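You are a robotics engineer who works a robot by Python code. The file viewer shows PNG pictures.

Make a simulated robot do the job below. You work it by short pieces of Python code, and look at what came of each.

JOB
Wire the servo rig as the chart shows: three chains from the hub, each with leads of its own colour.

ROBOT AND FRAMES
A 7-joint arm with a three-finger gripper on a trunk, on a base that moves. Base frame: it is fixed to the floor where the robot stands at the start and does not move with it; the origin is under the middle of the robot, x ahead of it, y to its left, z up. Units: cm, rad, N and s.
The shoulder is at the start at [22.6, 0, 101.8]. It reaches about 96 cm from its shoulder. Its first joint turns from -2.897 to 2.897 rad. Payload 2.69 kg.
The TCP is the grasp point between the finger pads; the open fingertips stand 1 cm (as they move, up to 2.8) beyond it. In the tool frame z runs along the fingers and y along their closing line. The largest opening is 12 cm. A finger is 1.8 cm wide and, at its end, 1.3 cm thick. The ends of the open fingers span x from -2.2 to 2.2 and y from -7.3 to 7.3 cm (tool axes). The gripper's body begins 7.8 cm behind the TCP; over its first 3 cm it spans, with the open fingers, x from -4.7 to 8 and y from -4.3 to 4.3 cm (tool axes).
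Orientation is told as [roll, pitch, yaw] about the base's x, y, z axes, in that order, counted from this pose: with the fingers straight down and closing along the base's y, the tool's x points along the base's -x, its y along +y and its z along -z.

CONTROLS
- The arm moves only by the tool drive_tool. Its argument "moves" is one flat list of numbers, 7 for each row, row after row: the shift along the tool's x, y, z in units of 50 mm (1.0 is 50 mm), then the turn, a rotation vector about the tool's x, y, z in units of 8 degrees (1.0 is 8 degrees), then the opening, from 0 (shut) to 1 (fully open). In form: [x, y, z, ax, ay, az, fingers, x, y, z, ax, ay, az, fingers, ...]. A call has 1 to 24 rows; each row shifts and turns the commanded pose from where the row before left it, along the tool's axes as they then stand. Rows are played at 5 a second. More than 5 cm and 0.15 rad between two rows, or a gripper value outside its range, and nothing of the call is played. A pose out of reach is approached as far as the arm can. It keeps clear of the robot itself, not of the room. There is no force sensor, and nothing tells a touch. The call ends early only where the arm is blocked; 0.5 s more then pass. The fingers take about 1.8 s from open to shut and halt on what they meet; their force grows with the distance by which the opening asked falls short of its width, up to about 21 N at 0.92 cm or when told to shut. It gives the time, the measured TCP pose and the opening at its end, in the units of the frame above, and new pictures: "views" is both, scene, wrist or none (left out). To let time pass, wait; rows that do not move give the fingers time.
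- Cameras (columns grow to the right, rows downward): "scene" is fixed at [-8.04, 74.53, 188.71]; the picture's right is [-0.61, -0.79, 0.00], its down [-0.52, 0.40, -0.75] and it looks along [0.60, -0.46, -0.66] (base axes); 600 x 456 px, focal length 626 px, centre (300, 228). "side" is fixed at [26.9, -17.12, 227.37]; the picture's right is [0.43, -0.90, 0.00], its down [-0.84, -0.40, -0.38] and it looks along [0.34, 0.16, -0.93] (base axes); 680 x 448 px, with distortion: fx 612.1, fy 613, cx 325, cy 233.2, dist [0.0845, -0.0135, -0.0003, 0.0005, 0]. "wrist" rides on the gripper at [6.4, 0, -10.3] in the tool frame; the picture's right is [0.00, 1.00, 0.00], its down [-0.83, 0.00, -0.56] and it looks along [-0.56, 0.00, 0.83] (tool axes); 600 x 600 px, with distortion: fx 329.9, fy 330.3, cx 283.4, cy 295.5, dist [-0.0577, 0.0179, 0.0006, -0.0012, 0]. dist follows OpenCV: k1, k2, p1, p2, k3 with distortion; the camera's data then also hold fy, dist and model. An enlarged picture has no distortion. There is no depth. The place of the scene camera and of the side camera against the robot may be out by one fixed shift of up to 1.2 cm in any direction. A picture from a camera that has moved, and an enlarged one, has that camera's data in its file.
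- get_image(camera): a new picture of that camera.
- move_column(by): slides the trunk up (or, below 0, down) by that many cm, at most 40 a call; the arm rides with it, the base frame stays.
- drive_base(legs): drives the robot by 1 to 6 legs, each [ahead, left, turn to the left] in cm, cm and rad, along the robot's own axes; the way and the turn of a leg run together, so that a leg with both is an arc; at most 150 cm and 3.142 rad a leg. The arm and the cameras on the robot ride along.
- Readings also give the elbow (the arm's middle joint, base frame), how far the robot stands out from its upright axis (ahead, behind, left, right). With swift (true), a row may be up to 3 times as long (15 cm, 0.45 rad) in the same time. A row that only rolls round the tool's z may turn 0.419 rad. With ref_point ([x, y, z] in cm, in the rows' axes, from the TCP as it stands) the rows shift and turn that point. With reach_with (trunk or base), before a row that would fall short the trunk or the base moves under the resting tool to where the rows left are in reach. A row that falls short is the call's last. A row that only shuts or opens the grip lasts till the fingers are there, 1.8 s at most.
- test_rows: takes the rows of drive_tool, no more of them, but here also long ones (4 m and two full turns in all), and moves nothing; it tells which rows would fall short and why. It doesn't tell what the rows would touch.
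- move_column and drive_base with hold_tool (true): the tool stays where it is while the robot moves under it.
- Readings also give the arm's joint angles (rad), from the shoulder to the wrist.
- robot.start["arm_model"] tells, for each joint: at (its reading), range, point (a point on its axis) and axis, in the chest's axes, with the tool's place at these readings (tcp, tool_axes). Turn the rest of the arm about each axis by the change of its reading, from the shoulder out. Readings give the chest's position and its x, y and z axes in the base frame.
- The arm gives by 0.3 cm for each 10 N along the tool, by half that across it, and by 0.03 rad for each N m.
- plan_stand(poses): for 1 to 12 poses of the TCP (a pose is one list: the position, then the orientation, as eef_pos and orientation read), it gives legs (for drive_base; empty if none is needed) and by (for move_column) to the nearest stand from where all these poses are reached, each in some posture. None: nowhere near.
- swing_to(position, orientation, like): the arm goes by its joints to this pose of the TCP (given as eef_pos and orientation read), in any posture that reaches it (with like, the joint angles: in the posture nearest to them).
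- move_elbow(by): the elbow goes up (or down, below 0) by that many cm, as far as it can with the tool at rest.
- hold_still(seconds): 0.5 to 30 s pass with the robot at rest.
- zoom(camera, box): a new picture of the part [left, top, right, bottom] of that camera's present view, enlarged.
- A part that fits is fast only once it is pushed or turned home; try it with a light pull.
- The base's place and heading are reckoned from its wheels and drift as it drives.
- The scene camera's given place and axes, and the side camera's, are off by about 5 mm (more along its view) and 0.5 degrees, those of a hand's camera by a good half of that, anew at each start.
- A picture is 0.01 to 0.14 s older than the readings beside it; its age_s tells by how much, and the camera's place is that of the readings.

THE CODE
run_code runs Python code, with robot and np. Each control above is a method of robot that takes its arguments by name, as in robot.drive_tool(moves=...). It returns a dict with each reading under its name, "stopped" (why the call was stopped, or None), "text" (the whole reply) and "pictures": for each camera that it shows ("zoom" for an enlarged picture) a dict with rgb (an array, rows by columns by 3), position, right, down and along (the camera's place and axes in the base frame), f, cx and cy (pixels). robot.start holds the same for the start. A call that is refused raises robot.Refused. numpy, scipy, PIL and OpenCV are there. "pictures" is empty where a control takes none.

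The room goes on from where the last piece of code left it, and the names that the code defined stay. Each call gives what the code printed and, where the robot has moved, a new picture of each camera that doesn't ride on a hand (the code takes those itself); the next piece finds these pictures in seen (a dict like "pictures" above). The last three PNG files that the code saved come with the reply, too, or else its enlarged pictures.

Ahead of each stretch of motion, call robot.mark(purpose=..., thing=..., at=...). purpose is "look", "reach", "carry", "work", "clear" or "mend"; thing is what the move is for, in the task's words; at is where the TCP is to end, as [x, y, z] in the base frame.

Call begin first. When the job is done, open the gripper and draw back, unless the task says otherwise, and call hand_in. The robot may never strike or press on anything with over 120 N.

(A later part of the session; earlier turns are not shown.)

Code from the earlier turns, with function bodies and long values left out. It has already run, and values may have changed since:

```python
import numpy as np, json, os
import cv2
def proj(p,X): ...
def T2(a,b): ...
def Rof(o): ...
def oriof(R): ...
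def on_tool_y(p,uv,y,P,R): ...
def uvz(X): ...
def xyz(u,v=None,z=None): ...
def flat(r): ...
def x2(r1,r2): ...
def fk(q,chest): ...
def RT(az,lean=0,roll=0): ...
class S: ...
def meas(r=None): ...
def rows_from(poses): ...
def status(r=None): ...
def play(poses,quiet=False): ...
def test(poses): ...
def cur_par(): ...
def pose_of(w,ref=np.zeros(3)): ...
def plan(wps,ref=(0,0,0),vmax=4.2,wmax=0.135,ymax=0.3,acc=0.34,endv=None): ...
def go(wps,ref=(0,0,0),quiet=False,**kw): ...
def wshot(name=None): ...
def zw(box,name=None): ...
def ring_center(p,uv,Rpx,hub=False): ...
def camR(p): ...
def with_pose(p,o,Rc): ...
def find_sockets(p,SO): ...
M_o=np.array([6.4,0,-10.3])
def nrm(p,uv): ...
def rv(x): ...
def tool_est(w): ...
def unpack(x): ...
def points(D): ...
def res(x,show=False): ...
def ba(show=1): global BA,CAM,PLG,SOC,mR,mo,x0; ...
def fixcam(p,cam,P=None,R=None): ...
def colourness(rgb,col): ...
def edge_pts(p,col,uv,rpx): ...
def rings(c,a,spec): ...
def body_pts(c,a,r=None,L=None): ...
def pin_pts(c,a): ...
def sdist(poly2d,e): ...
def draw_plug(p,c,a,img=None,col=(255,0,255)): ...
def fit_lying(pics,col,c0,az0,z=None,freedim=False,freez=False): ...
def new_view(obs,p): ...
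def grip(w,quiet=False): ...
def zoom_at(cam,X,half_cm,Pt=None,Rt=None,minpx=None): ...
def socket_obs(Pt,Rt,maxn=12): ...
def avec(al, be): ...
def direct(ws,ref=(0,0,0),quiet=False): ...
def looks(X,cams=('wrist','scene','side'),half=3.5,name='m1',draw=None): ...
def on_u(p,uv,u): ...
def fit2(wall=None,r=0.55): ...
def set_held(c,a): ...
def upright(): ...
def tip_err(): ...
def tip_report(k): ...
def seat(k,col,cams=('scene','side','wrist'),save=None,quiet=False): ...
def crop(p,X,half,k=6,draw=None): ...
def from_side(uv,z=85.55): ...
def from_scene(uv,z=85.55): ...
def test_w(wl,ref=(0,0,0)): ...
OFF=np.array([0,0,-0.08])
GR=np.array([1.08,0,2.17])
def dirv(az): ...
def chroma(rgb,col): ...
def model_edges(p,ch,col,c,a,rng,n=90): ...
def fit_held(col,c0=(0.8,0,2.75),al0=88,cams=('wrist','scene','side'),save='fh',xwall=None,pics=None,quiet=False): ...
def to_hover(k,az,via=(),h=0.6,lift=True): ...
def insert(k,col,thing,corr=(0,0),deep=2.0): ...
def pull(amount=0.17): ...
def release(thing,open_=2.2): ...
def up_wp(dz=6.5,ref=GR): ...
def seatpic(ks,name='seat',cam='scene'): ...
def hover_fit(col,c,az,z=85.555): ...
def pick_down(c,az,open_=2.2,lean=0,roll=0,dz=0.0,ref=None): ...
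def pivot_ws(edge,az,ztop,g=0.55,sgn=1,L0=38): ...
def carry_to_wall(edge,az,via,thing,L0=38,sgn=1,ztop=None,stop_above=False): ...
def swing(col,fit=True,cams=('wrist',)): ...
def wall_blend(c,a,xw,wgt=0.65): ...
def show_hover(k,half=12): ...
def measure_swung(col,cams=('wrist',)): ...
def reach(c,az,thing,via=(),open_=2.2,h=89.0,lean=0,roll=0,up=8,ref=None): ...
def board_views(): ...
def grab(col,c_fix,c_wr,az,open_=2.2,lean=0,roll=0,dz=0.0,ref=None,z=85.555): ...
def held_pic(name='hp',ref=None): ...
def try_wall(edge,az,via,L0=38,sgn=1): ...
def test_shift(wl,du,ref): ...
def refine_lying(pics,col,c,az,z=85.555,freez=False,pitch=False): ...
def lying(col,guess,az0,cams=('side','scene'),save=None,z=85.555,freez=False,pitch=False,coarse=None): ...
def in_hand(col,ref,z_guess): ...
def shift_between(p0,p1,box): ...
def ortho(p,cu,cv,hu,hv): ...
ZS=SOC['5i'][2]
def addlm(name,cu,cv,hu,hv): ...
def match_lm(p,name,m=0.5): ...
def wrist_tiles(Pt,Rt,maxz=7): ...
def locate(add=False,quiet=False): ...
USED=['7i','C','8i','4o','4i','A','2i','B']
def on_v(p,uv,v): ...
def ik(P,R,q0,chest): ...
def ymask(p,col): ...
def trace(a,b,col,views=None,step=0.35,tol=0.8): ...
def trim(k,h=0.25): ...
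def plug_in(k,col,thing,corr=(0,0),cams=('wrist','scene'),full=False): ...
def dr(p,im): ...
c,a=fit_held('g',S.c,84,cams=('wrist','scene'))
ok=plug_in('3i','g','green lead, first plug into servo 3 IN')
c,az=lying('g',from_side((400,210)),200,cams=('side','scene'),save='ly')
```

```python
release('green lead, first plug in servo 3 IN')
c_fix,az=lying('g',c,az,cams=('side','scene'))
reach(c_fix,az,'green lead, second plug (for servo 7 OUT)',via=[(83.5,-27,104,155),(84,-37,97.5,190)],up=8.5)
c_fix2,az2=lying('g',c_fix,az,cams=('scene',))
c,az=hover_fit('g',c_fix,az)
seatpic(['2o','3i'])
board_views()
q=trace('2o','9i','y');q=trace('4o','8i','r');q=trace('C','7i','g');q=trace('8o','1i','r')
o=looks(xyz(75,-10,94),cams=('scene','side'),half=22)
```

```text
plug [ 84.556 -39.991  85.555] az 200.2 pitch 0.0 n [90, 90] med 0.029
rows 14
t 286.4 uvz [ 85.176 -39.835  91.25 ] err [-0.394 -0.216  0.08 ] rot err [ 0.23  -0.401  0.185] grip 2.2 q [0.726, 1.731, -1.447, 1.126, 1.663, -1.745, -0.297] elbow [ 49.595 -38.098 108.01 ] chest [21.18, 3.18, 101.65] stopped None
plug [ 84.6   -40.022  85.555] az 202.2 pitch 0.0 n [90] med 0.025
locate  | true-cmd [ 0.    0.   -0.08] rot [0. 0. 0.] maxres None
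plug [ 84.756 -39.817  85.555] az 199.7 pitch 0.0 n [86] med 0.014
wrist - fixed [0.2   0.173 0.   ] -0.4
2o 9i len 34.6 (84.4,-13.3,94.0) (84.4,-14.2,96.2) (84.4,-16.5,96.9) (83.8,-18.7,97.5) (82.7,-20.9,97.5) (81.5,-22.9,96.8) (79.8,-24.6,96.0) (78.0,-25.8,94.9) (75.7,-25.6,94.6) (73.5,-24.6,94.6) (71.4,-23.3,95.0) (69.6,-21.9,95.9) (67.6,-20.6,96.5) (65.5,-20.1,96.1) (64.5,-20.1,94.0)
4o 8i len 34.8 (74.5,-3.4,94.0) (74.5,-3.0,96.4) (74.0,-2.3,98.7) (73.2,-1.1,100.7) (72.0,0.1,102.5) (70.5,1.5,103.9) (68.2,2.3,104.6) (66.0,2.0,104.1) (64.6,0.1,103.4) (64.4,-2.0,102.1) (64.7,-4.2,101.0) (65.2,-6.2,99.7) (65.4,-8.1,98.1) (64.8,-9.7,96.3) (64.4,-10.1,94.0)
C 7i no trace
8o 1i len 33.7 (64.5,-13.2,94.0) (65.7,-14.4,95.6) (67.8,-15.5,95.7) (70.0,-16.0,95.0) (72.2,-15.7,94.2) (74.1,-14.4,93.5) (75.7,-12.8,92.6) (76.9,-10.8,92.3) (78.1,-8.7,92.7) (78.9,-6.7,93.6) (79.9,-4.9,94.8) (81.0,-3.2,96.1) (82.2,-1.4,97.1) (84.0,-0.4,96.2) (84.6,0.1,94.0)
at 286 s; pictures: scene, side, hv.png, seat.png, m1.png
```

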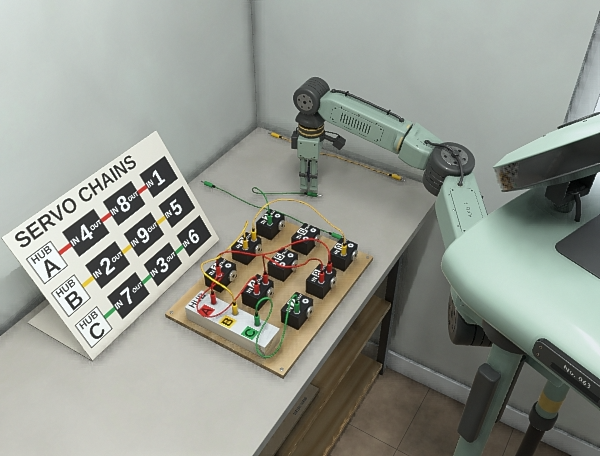

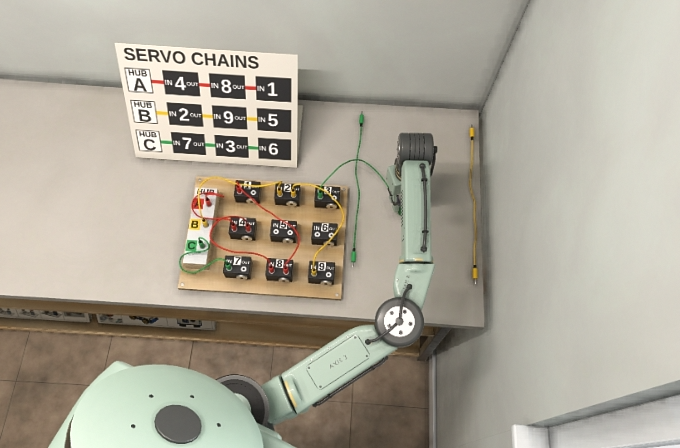

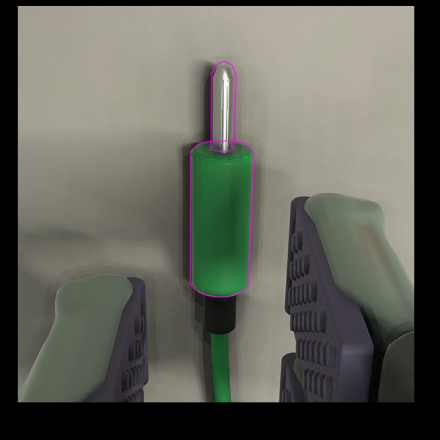

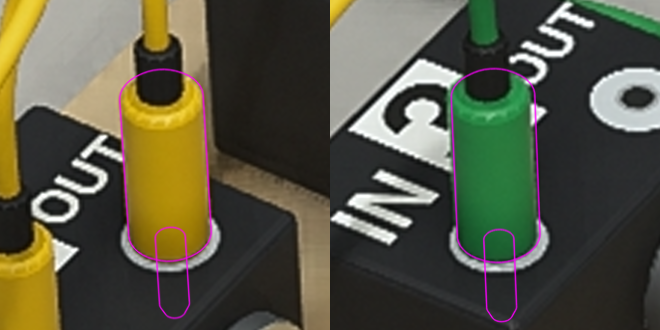

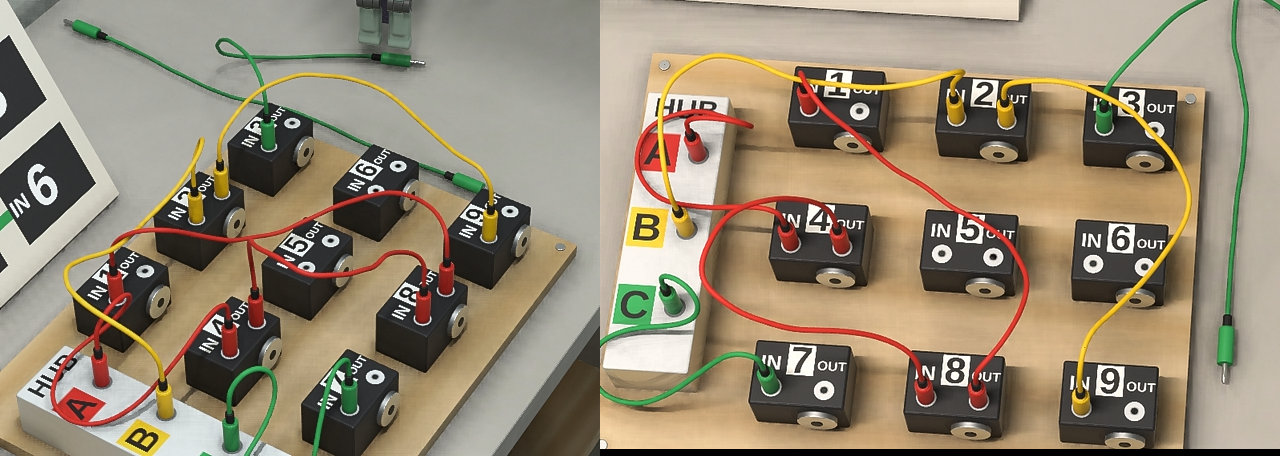

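```python
grab('g',c_fix,c,az)
W8=(uvz(SOC['8i'])[0]+3.09,-11.7);print(W8)
via=[(82,-37,98,197,16),(76.5,-25,103.5,190,33),(72,-13.8,100,182,38)]
print(try_wall(W8,180,via))
```

```text
plug - grip point [-0.08   0.113 -0.457] az 200.4 ez 0.03
t 288.4 uvz [ 85.622 -39.621  87.81 ] err [ 0.034 -0.206  0.142] rot err [ 0.    -0.172  0.299] grip 1.1 q [0.731, 1.688, -1.475, 1.152, 1.642, -1.7, -0.288] elbow [ 49.611 -38.222 106.53 ] chest [21.23, 3.25, 101.81] stopped None
(np.float64(67.59947351501611), -11.7)
(15, 'every row is in reach')
at 288 s; pictures: scene, side, hv.png, hp.png
```

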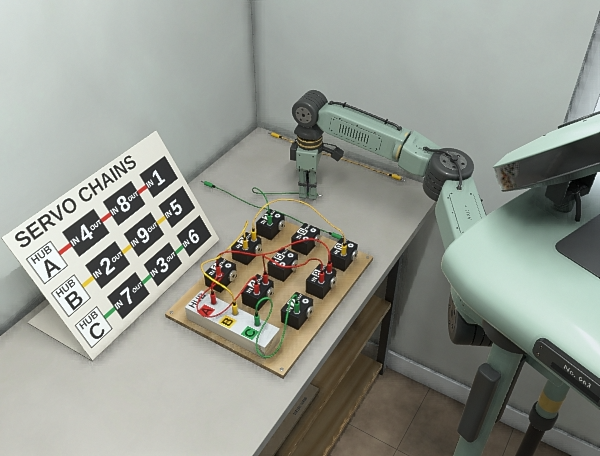

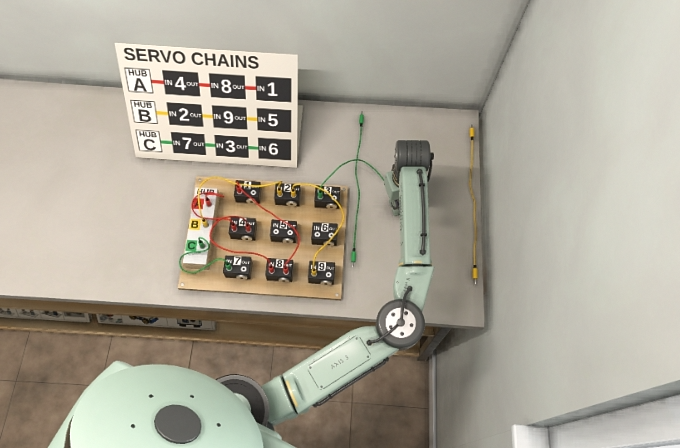

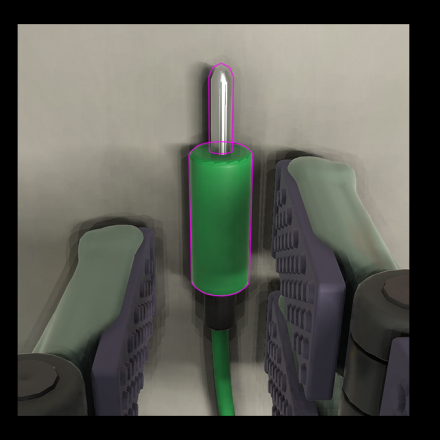

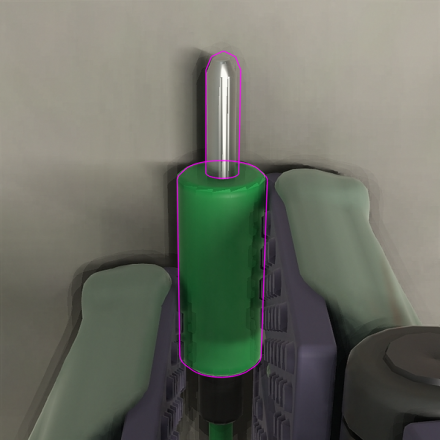

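```python
carry_to_wall(W8,180,via,'green lead, second plug to servo 7 OUT',stop_above=True)
o=looks(xyz(72,-12,95),half=15)
```

```text
rows 14
t 291.7 uvz [ 70.062 -11.676  96.55 ] err [0.119 0.024 0.136] rot err [-0.103 -0.332  0.378] grip 1.1 q [1.133, 1.854, -1.145, 2.52, 1.47, -1.278, 1.18] elbow [ 35.686 -42.163 112.99 ] chest [21.14, 3.21, 101.72] stopped None
locate 3o 5o 6i 6o d1 O5 d6 I6 O6 d8 O7 | true-cmd [0.012 0.023 0.206] rot [-0.119 -0.349  0.211] maxres 0.007
at 292 s; pictures: scene, side, m1.png
```

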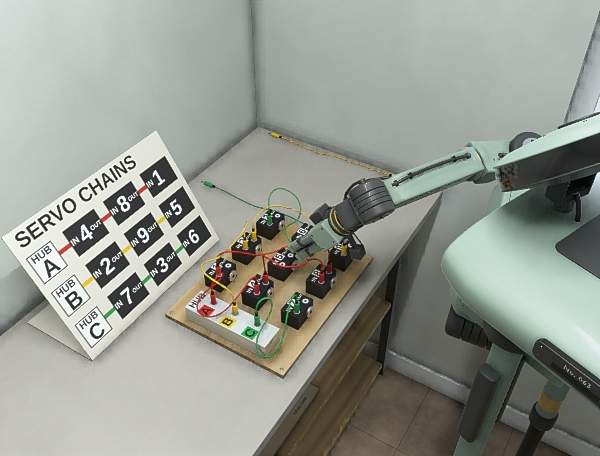

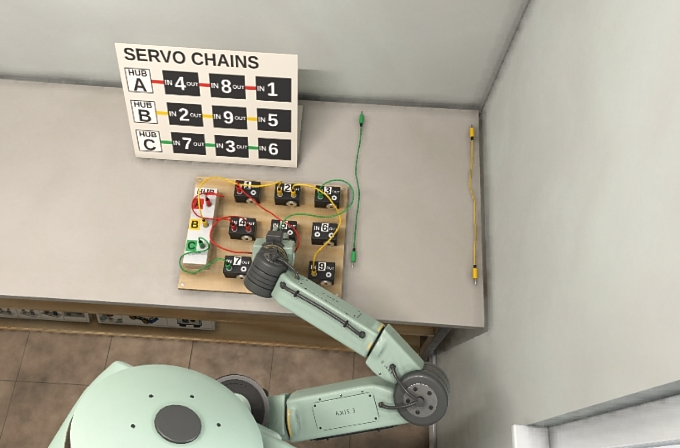

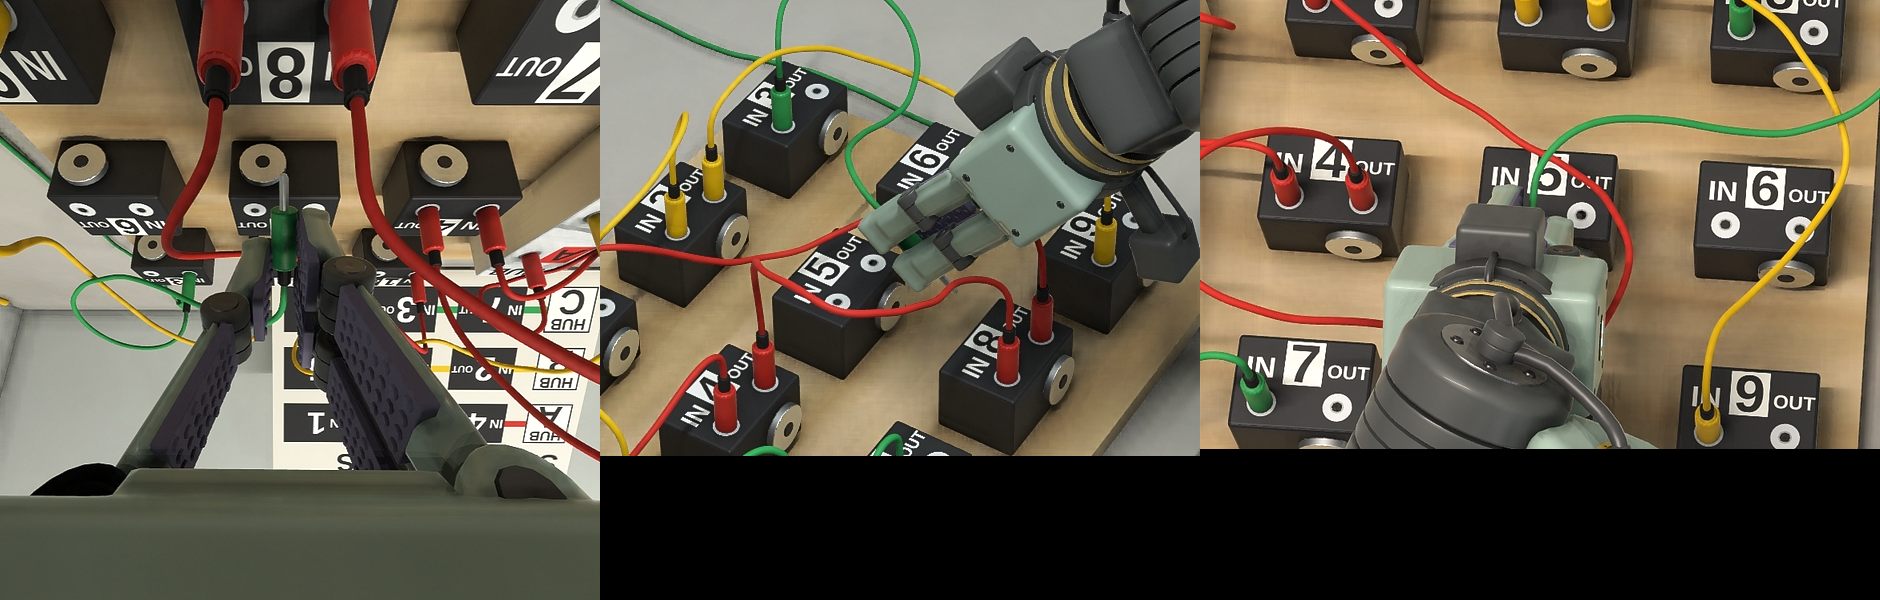

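```python
swing('g',fit=False);measure_swung('g')
o=looks(xyz(69,-8,96),half=15)
```

```text
t 294.5 uvz [ 68.93  -11.777  94.44 ] err [ 0.144 -0.061 -0.074] rot err [-0.285 -0.517  0.367] grip 1.1 q [0.853, 1.88, -1.278, 2.103, 1.981, -1.642, 0.951] elbow [ 44.846 -39.077 114.06 ] chest [21.24, 3.25, 101.86] stopped None
locate I8 O8 7o d7 I7 O7 d9 I9 d5 6i 6o d6 I6 O6 | true-cmd [ 0.042 -0.044  0.13 ] rot [-0.279 -0.351  0.322] maxres 0.03
pin by wall [0.951 0.029 5.039]
held c [ 0.764 -0.004  2.715] alpha,beta [86.6  0.3] tip [0.925 0.009 5.41 ] n [78] med 0.023
mono x 0.903 wall x 0.971 -> c [ 0.8   -0.004  2.628] tip [0.961 0.008 5.323]
at 295 s; pictures: scene, side, fh.png, m1.png
```

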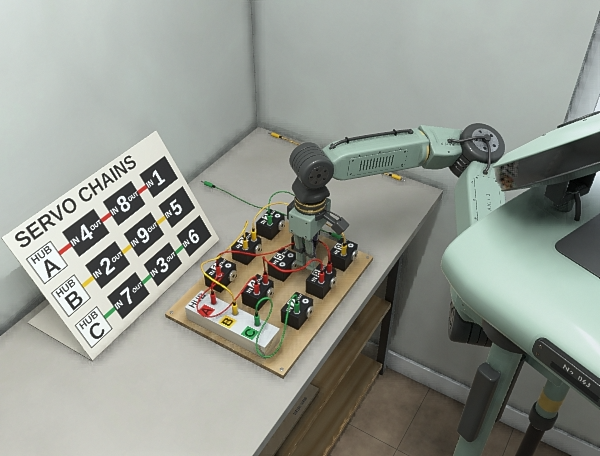

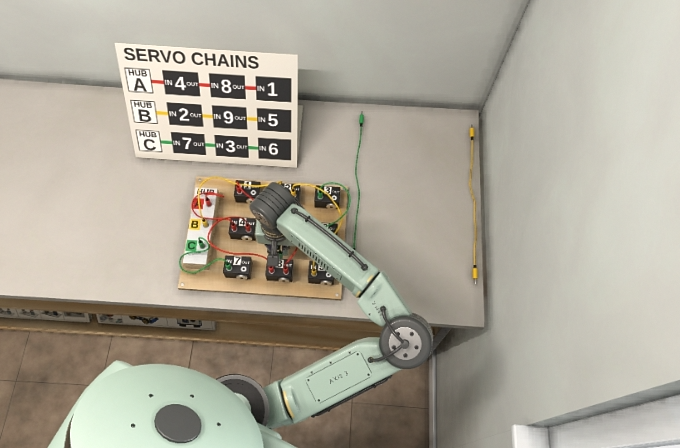

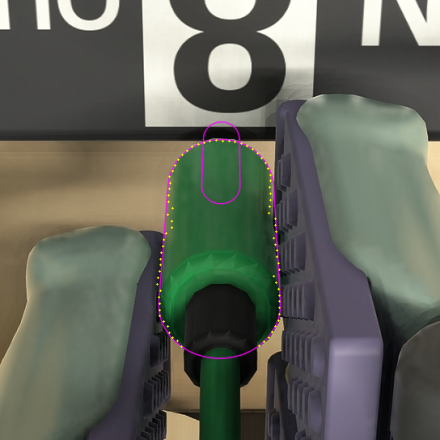

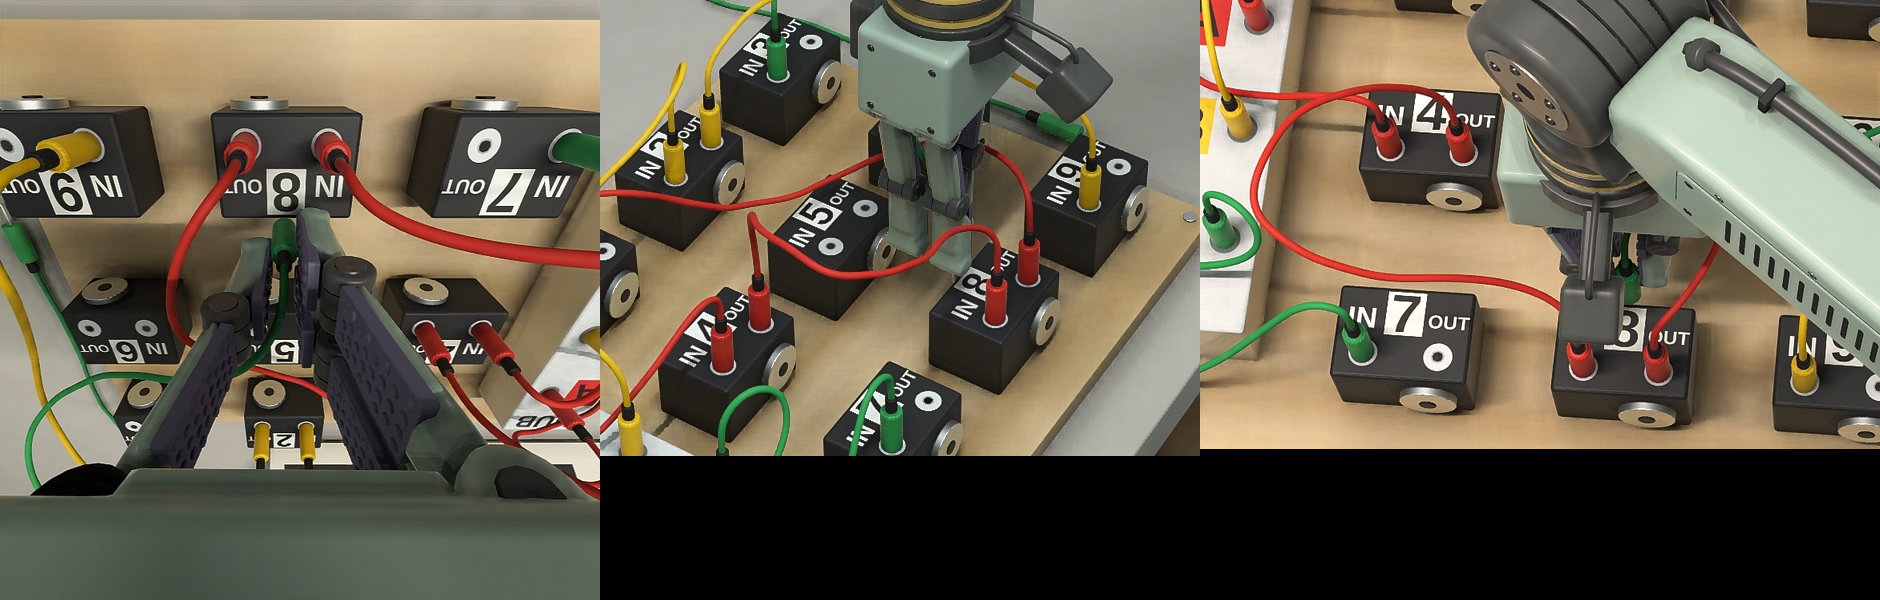

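```python
robot.mark(purpose='carry',thing='green lead, second plug to servo 7 OUT',at=list(SOC['7o']+[0,0,6]))
to_hover('7o',122,via=[(68.0,-6.8,ZS+1.2,152)],h=0.5)
c,a=fit_held('g',S.c,86.6,cams=('wrist','scene'));tip_report('7o');show_hover('7o')
```

```text
rows 10
t 296.9 uvz [64.934 -3.702 96.19 ] err [0.029 0.201 0.043] rot err [-0.491  0.027  0.266] grip 1.1 q [0.681, 1.92, -1.199, 2.203, 2.028, -1.679, 2.253] elbow [ 49.766 -35.592 115.35 ] chest [21.12, 3.19, 101.85] stopped None
locate 1o O1 d4 6i | true-cmd [0.048 0.125 0.084] rot [-0.505 -0.087  0.365] maxres 0.008
tip - socket [0.097 0.146 0.663] axis [ 0.001  0.006 -1.   ]
held c [ 0.791 -0.001  2.638] alpha,beta [87.7  0.3] tip [0.9   0.011 5.336] n [75, 66] med 0.017
tip - socket [0.097 0.146 0.663] axis [ 0.001  0.006 -1.   ]
at 297 s; pictures: scene, side, fh.png, m1.png
```

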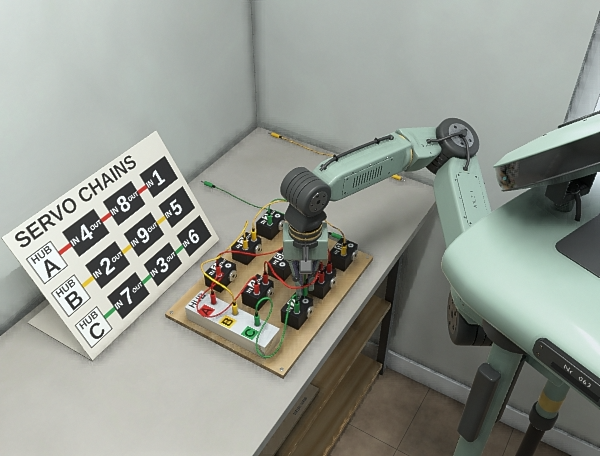

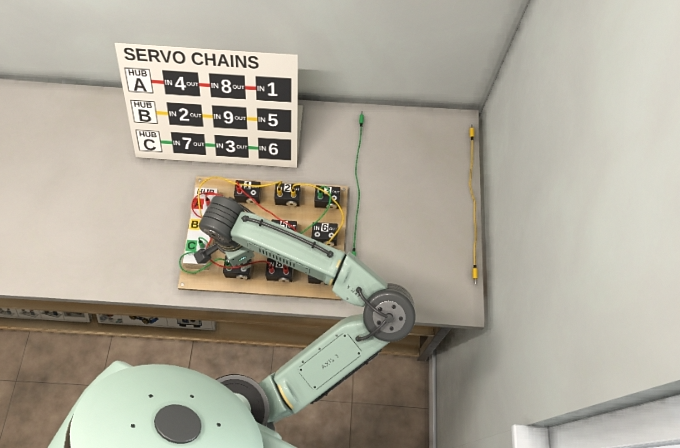

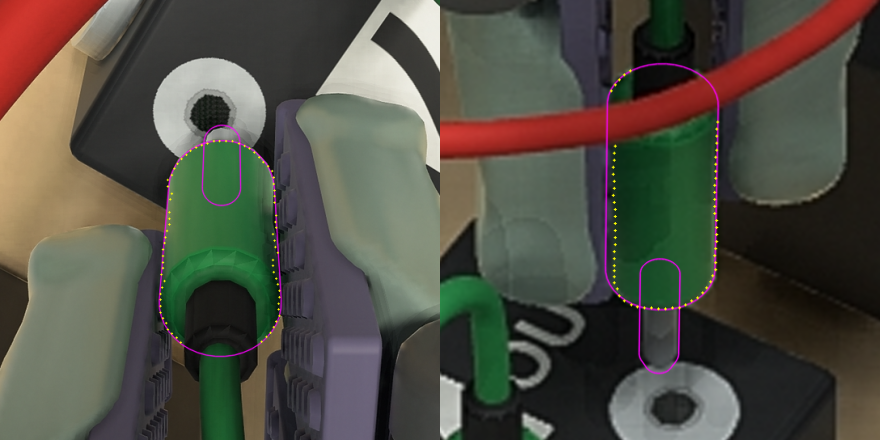

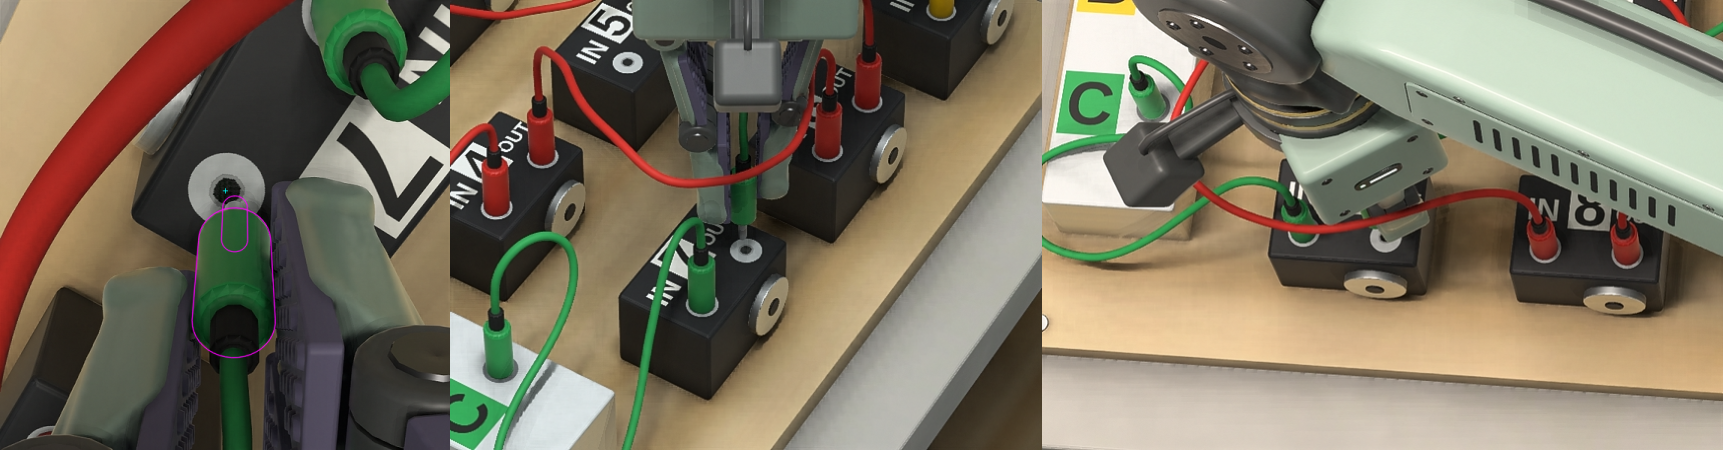

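```python
set_held(c,a);tip_report('7o')
ok=plug_in('7o','g','green lead, second plug into servo 7 OUT');print(ok)
if ok: USED.append('7o')
o=looks(xyz(66,-4,96),half=13)
```

```text
tip - socket [0.132 0.096 0.654] axis [ 0.011 -0.01  -1.   ]
locate d4 1o O1 6i I6 | true-cmd [0.034 0.101 0.603] rot [-0.677 -0.341  0.46 ] maxres 0.009
tip - socket [ 0.042  0.008 -1.485] axis [ 0.005 -0.002 -1.   ]
held c [ 0.79  -0.007  2.631] alpha,beta [88.1  0.2] tip [0.878 0.003 5.33 ] n [78, 64] med 0.022
lag 0.52 shoulder over socket [ 0.035 -0.002 -0.078]
pull: hand rose 0.019 lag -0.15
True
at 299 s; pictures: scene, side, fh.png, m1.png
```

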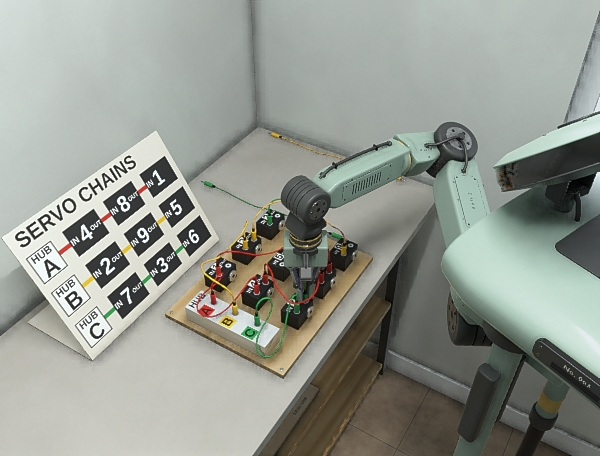

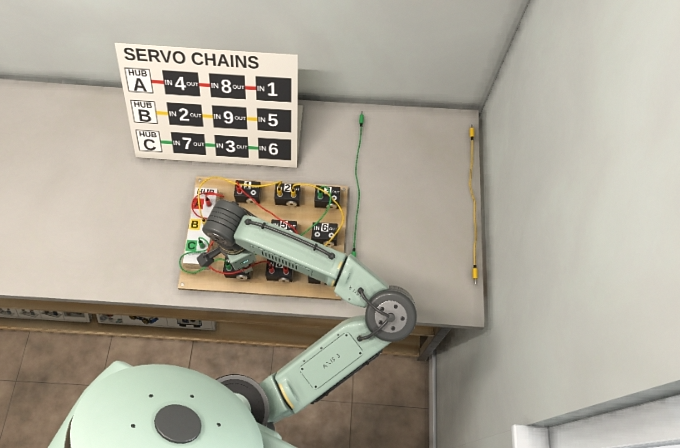

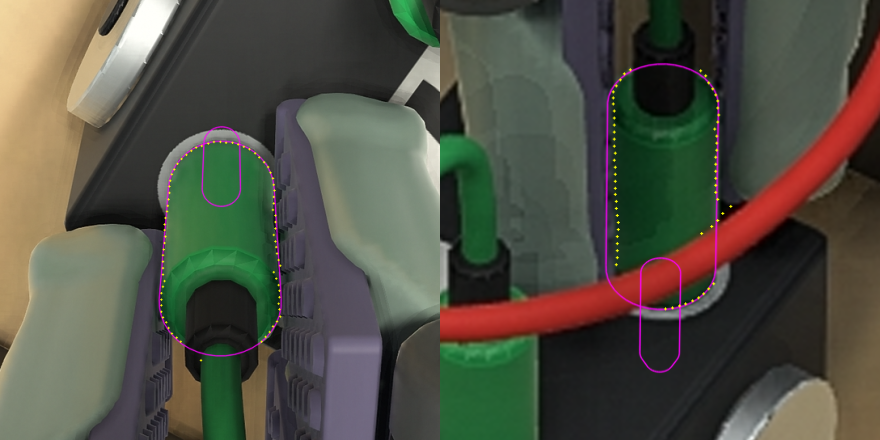

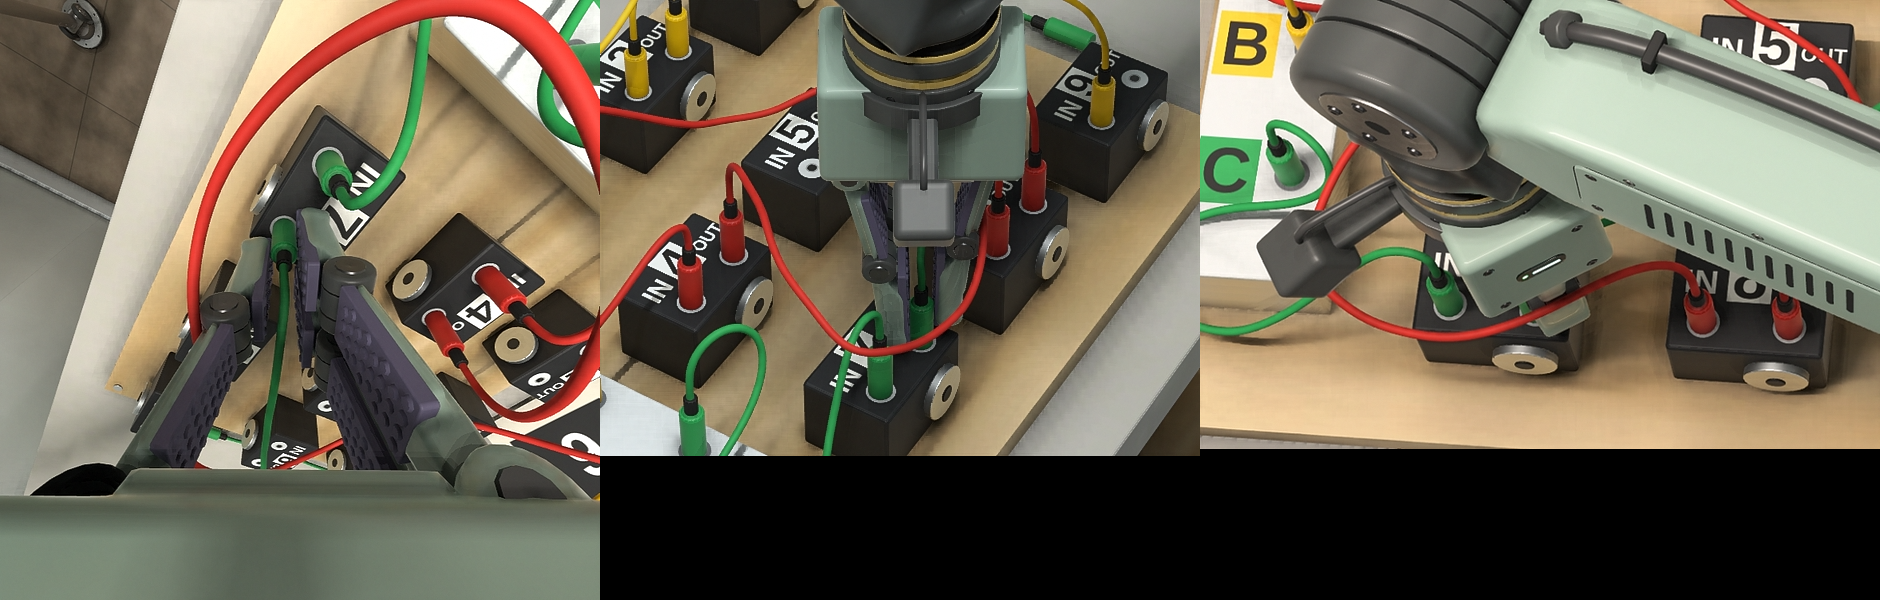

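```python
c_fix,az=lying('y',from_side((475,272)),180,cams=('side','scene'),save='ly')
print(uvz(c_fix),az)
def dr(p,im):
    for u in (60,64,68,72,76,80):
        cv2.drawMarker(im,tuple(np.round(proj(p,xyz(u,-62.1,85))).astype(int)),(255,0,255),cv2.MARKER_CROSS,9)
    return im
o=looks(xyz(69,-59,85),cams=('scene','side'),half=12,draw=dr)
GRo=GR+[0,-0.7,0];cu=uvz(c_fix)
wps=[up_wp(10,GRo),[66,-14,108,145,8,0,2.6],[68,-42,104,172,5,4,3.4],[cu[0],cu[1]+1.2,94,az,0,6,3.4],[cu[0],cu[1],89,az,0,6,3.4]]
print(test_w(wps+[[cu[0],cu[1],85.7,az,0,3,3.4]],GRo))
```

```text
plug [ 68.909 -58.589  85.555] az 180.2 pitch 0.0 n [90, 29] med 0.017
[ 68.909 -58.589  85.555] 180.1559089450084
('every row is in reach', [0, 1, 2, 3, 4, 5])
at 299 s; pictures: scene, side, ly.png, m1.png
```

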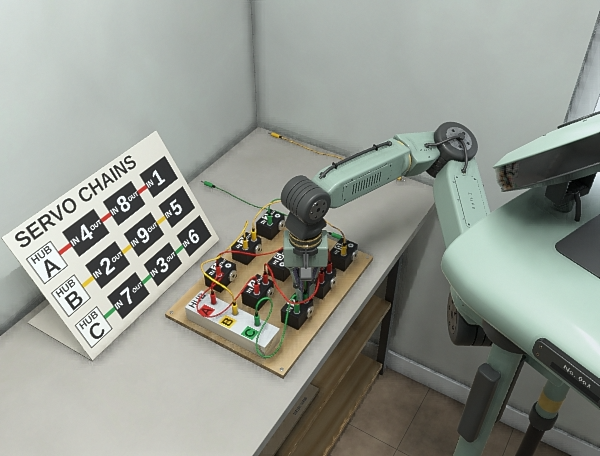

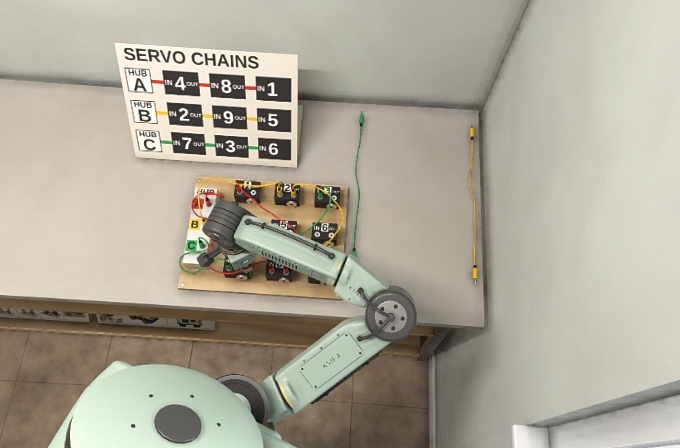

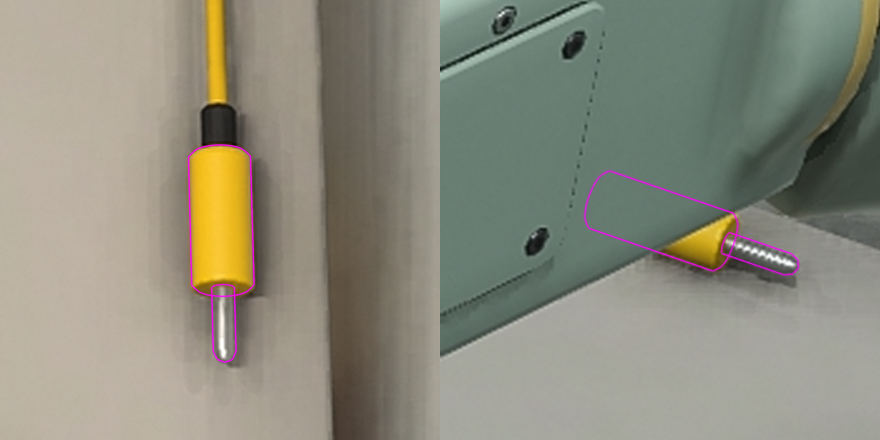

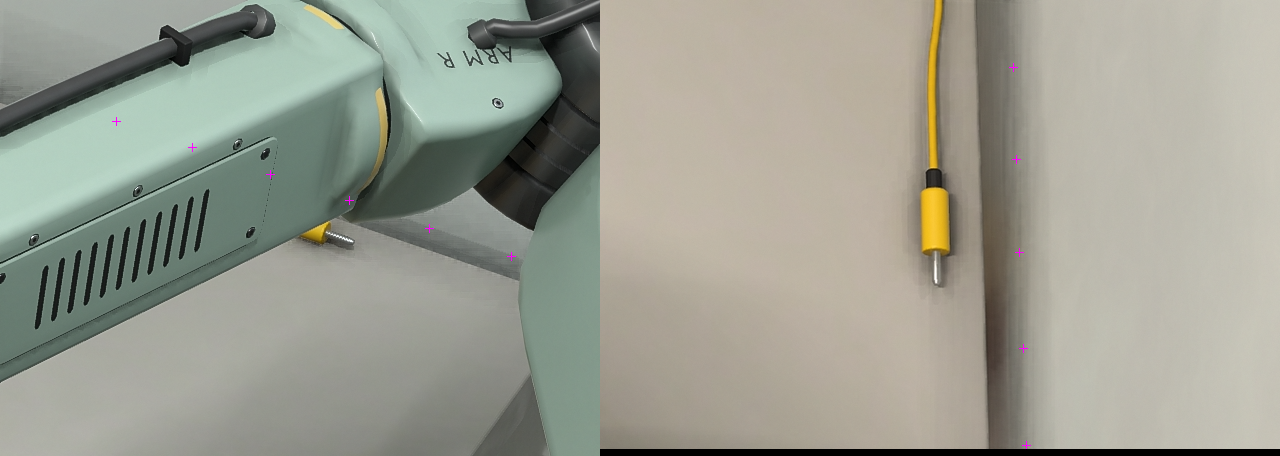

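```python
release('green lead, second plug in servo 7 OUT')
reach(c_fix,az,'yellow lead, first plug (for servo 5 IN)',via=wps[1:4],open_=3.4,roll=6,up=10,ref=GRo)
c,az=hover_fit('y',c_fix,az)
seatpic(['7i','7o','3i','4o','8i'])
board_views()
qY=trace('2o','9i','y');q=trace('4o','8i','r');qG=trace('3i','7o','g')
o=looks(xyz(75,-12,94),cams=('scene','side'),half=20)
```

```text
rows 19
t 304.0 uvz [ 69.655 -57.638  90.9  ] err [-0.331  0.025 -0.185] rot err [ 0.017 -0.299  0.443] grip 3.38 q [1.14, 1.717, -1.424, 1.25, 1.564, -1.724, -0.251] elbow [ 36.048 -43.534 107.56 ] chest [21.15, 3.13, 101.64] stopped None
locate  | true-cmd [ 0.    0.   -0.08] rot [0. 0. 0.] maxres None
plug [ 69.27  -58.535  85.555] az 180.2 pitch 0.0 n [84] med 0.012
wrist - fixed [0.361 0.054 0.   ] 0.0
2o 9i len 34.0 (84.4,-13.3,94.0) (84.8,-14.7,95.8) (84.3,-16.8,96.7) (83.7,-19.1,96.9) (82.5,-21.2,96.7) (81.2,-23.0,95.9) (79.8,-24.6,94.8) (77.7,-25.6,93.9) (75.4,-25.3,93.7) (73.3,-24.2,94.0) (71.2,-23.0,94.6) (69.4,-21.7,95.5) (67.5,-20.5,96.5) (65.5,-20.1,96.1) (64.5,-20.1,94.0)
4o 8i len 34.4 (74.5,-3.4,94.0) (74.3,-3.0,96.3) (73.4,-1.7,98.2) (72.1,-0.3,99.7) (70.5,1.3,100.8) (68.8,3.0,101.1) (66.6,4.1,100.9) (64.4,3.9,100.2) (63.1,2.0,99.6) (63.0,-0.3,98.7) (63.3,-2.6,98.3) (64.0,-4.8,97.6) (64.8,-7.0,96.9) (64.9,-9.3,96.1) (64.4,-10.1,94.0)
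3i 7o len 34.7 (84.5,-19.9,93.8) (84.4,-20.5,96.1) (82.9,-22.2,96.6) (80.4,-22.4,96.5) (78.1,-22.0,96.0) (75.9,-20.8,95.8) (74.1,-19.1,95.5) (72.4,-17.4,95.5) (70.8,-15.5,95.5) (69.4,-13.4,95.5) (68.4,-11.2,95.6) (67.3,-9.0,95.9) (66.2,-6.9,96.4) (65.4,-4.7,95.7) (64.5,-3.5,94.0)
at 304 s; pictures: scene, side, hv.png, seat.png, m1.png
```

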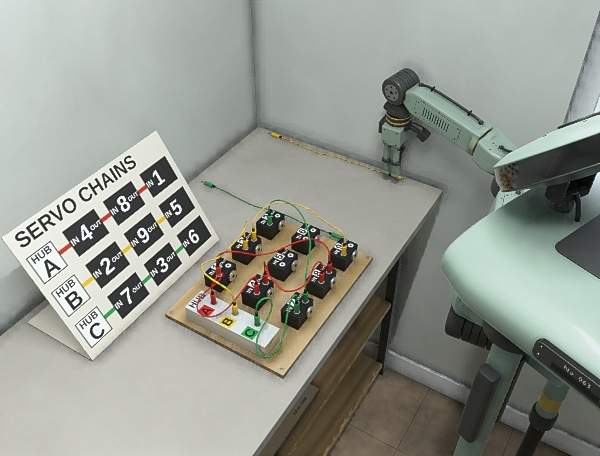

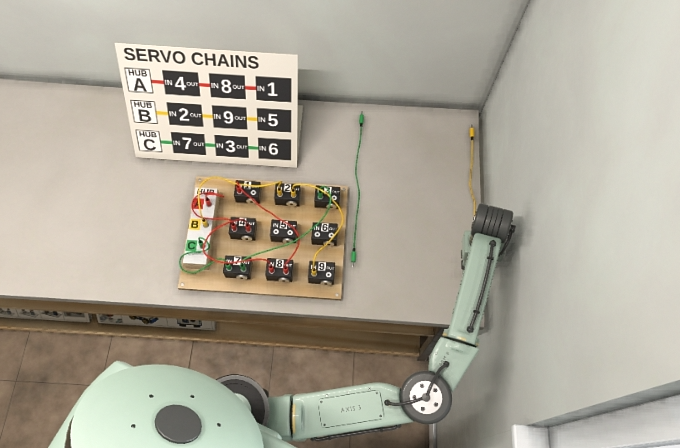

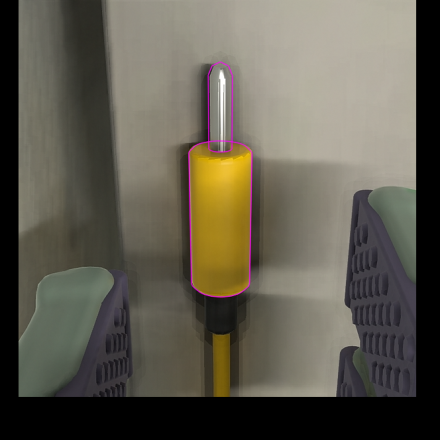

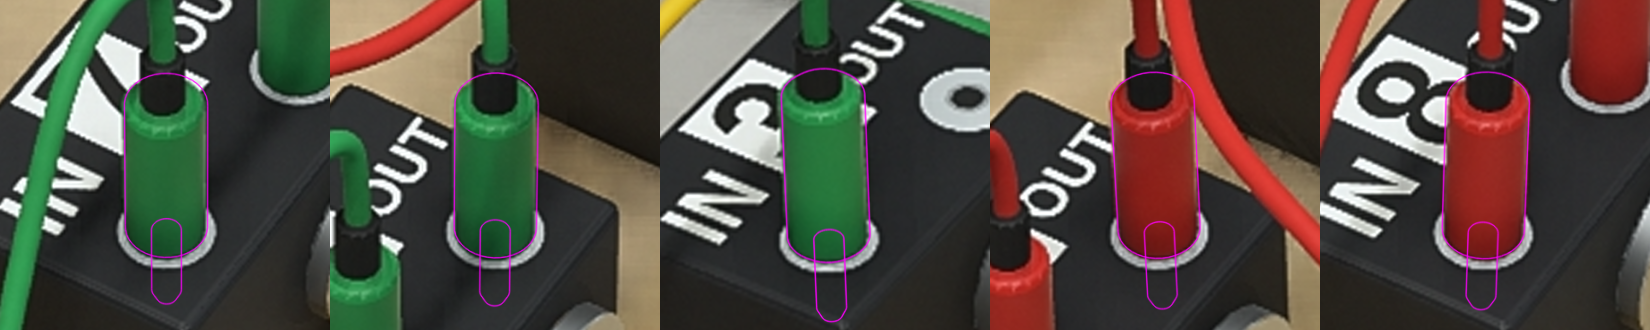

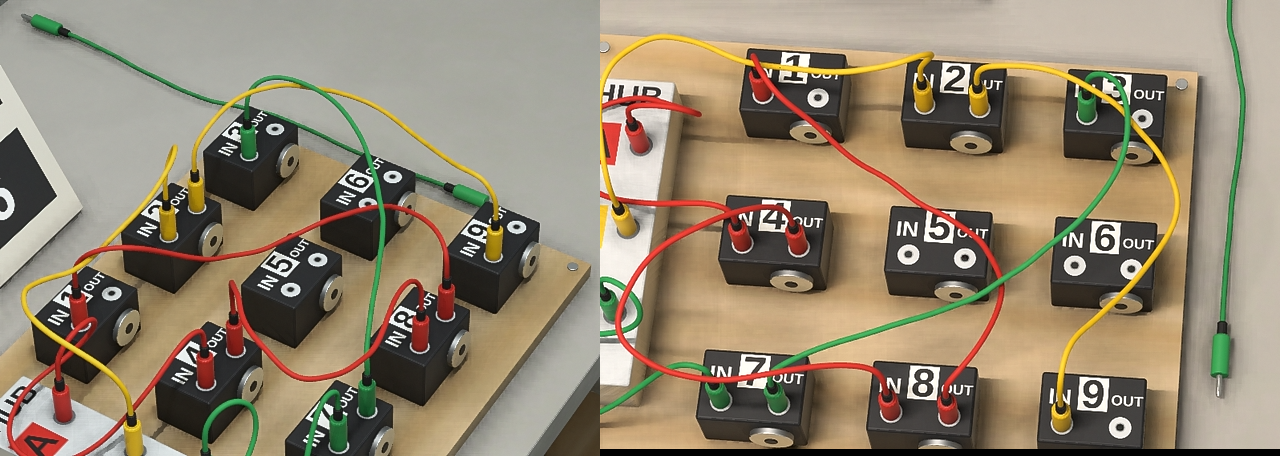

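```python
ref=GR+[0,-0.65,0];z=85.555
e=uvz((S.Pt+S.Rt@ref)-(S.P+S.R@ref));t=0.5*(uvz(c)-e)+0.5*(uvz(c_fix)-OFF)
go([[t[0],t[1],z+0.62-0.5*(e[2]+OFF[2]),az,0,5.5,3.4]],ref)
locate(quiet=True)
r=robot.get_image(camera='wrist')['pictures']['wrist']
ez=(OFF[2]+(meas()[0]-S.P)[2]+0.08+(r['position']-(S.P+S.R@M_o))[2])/3;S.Pt[2]=S.P[2]+ez
c2,a2=in_hand('y',ref,z)
d=uvz(c2-(S.Pt+S.Rt@ref));print('plug - grip point',d,'az',round(a2,1),'ez',round(ez,2))
o=looks(c_fix+[0,0,4],cams=('scene',),half=9)
```

```text
rows 2
t 304.9 uvz [ 69.782 -57.697  88.4  ] err [-0.385  0.006  0.047] rot err [0.172 0.105 0.481] grip 3.38 q [1.133, 1.677, -1.442, 1.253, 1.536, -1.703, -0.244] elbow [ 36.243 -43.556 105.9  ] chest [21.14, 3.13, 101.65] stopped None
plug - grip point [ 0.058 -0.033 -0.731] az 180.1 ez 0.03
at 305 s; pictures: scene, side, hv.png, m1.png
```

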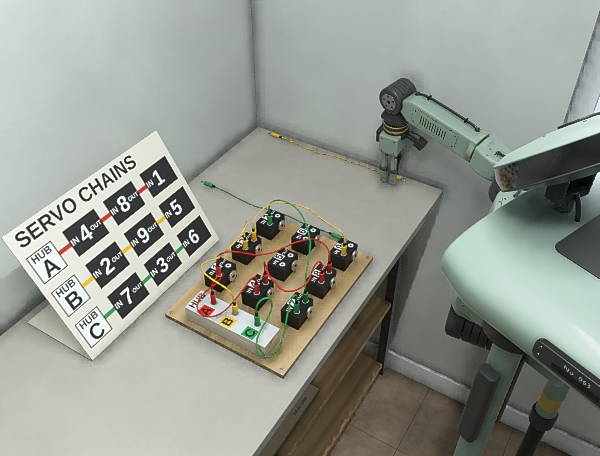

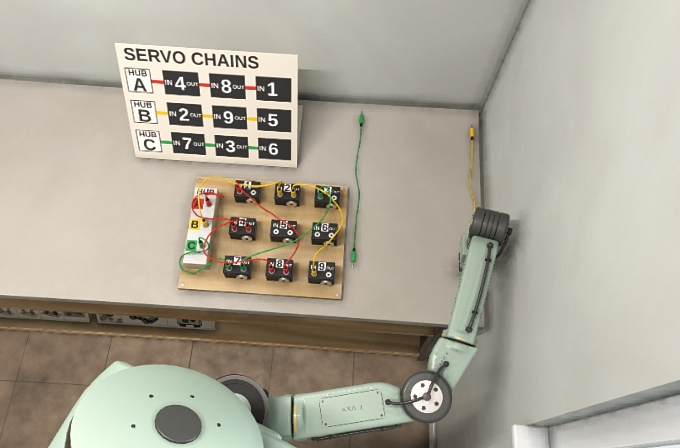

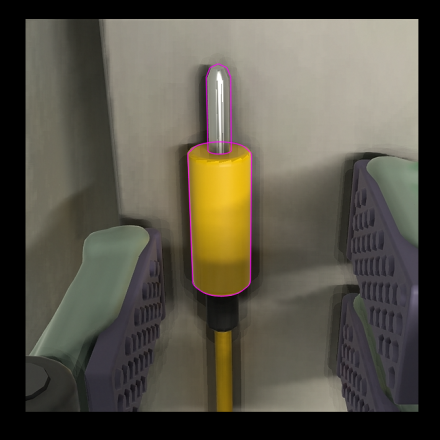

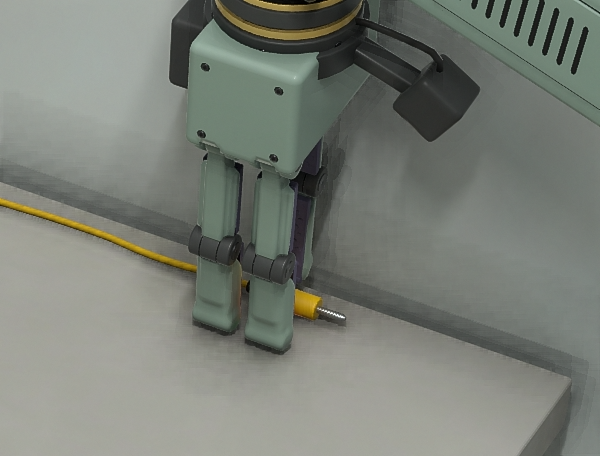

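```python
t=uvz(S.P+S.R@ref)+d   # plug in commanded coordinates
zc=z-max(ez,-0.15)-0.03
A=S.par[3]+(a2-S.par[3]+90)%180-90
w1=[t[0],t[1]+0.9,zc+0.22,A,0,4.2,3.4];w2=[t[0],t[1]+1.3,zc+0.14,A,0,2.8,3.4]
direct([w1,w2,w2[:6]+[0]],GR)
held_pic(ref=GR)
```

```text
t 306.5 uvz [ 70.045 -57.07   87.8  ] err [-0.182  0.117 -0.002] rot err [-0.164 -0.27   0.359] grip 1.08 q [1.124, 1.658, -1.429, 1.229, 1.564, -1.717, -0.258] elbow [ 36.506 -43.625 105.49 ] chest [21.12, 3.15, 101.65] stopped None
at 307 s; pictures: scene, side, hp.png
```

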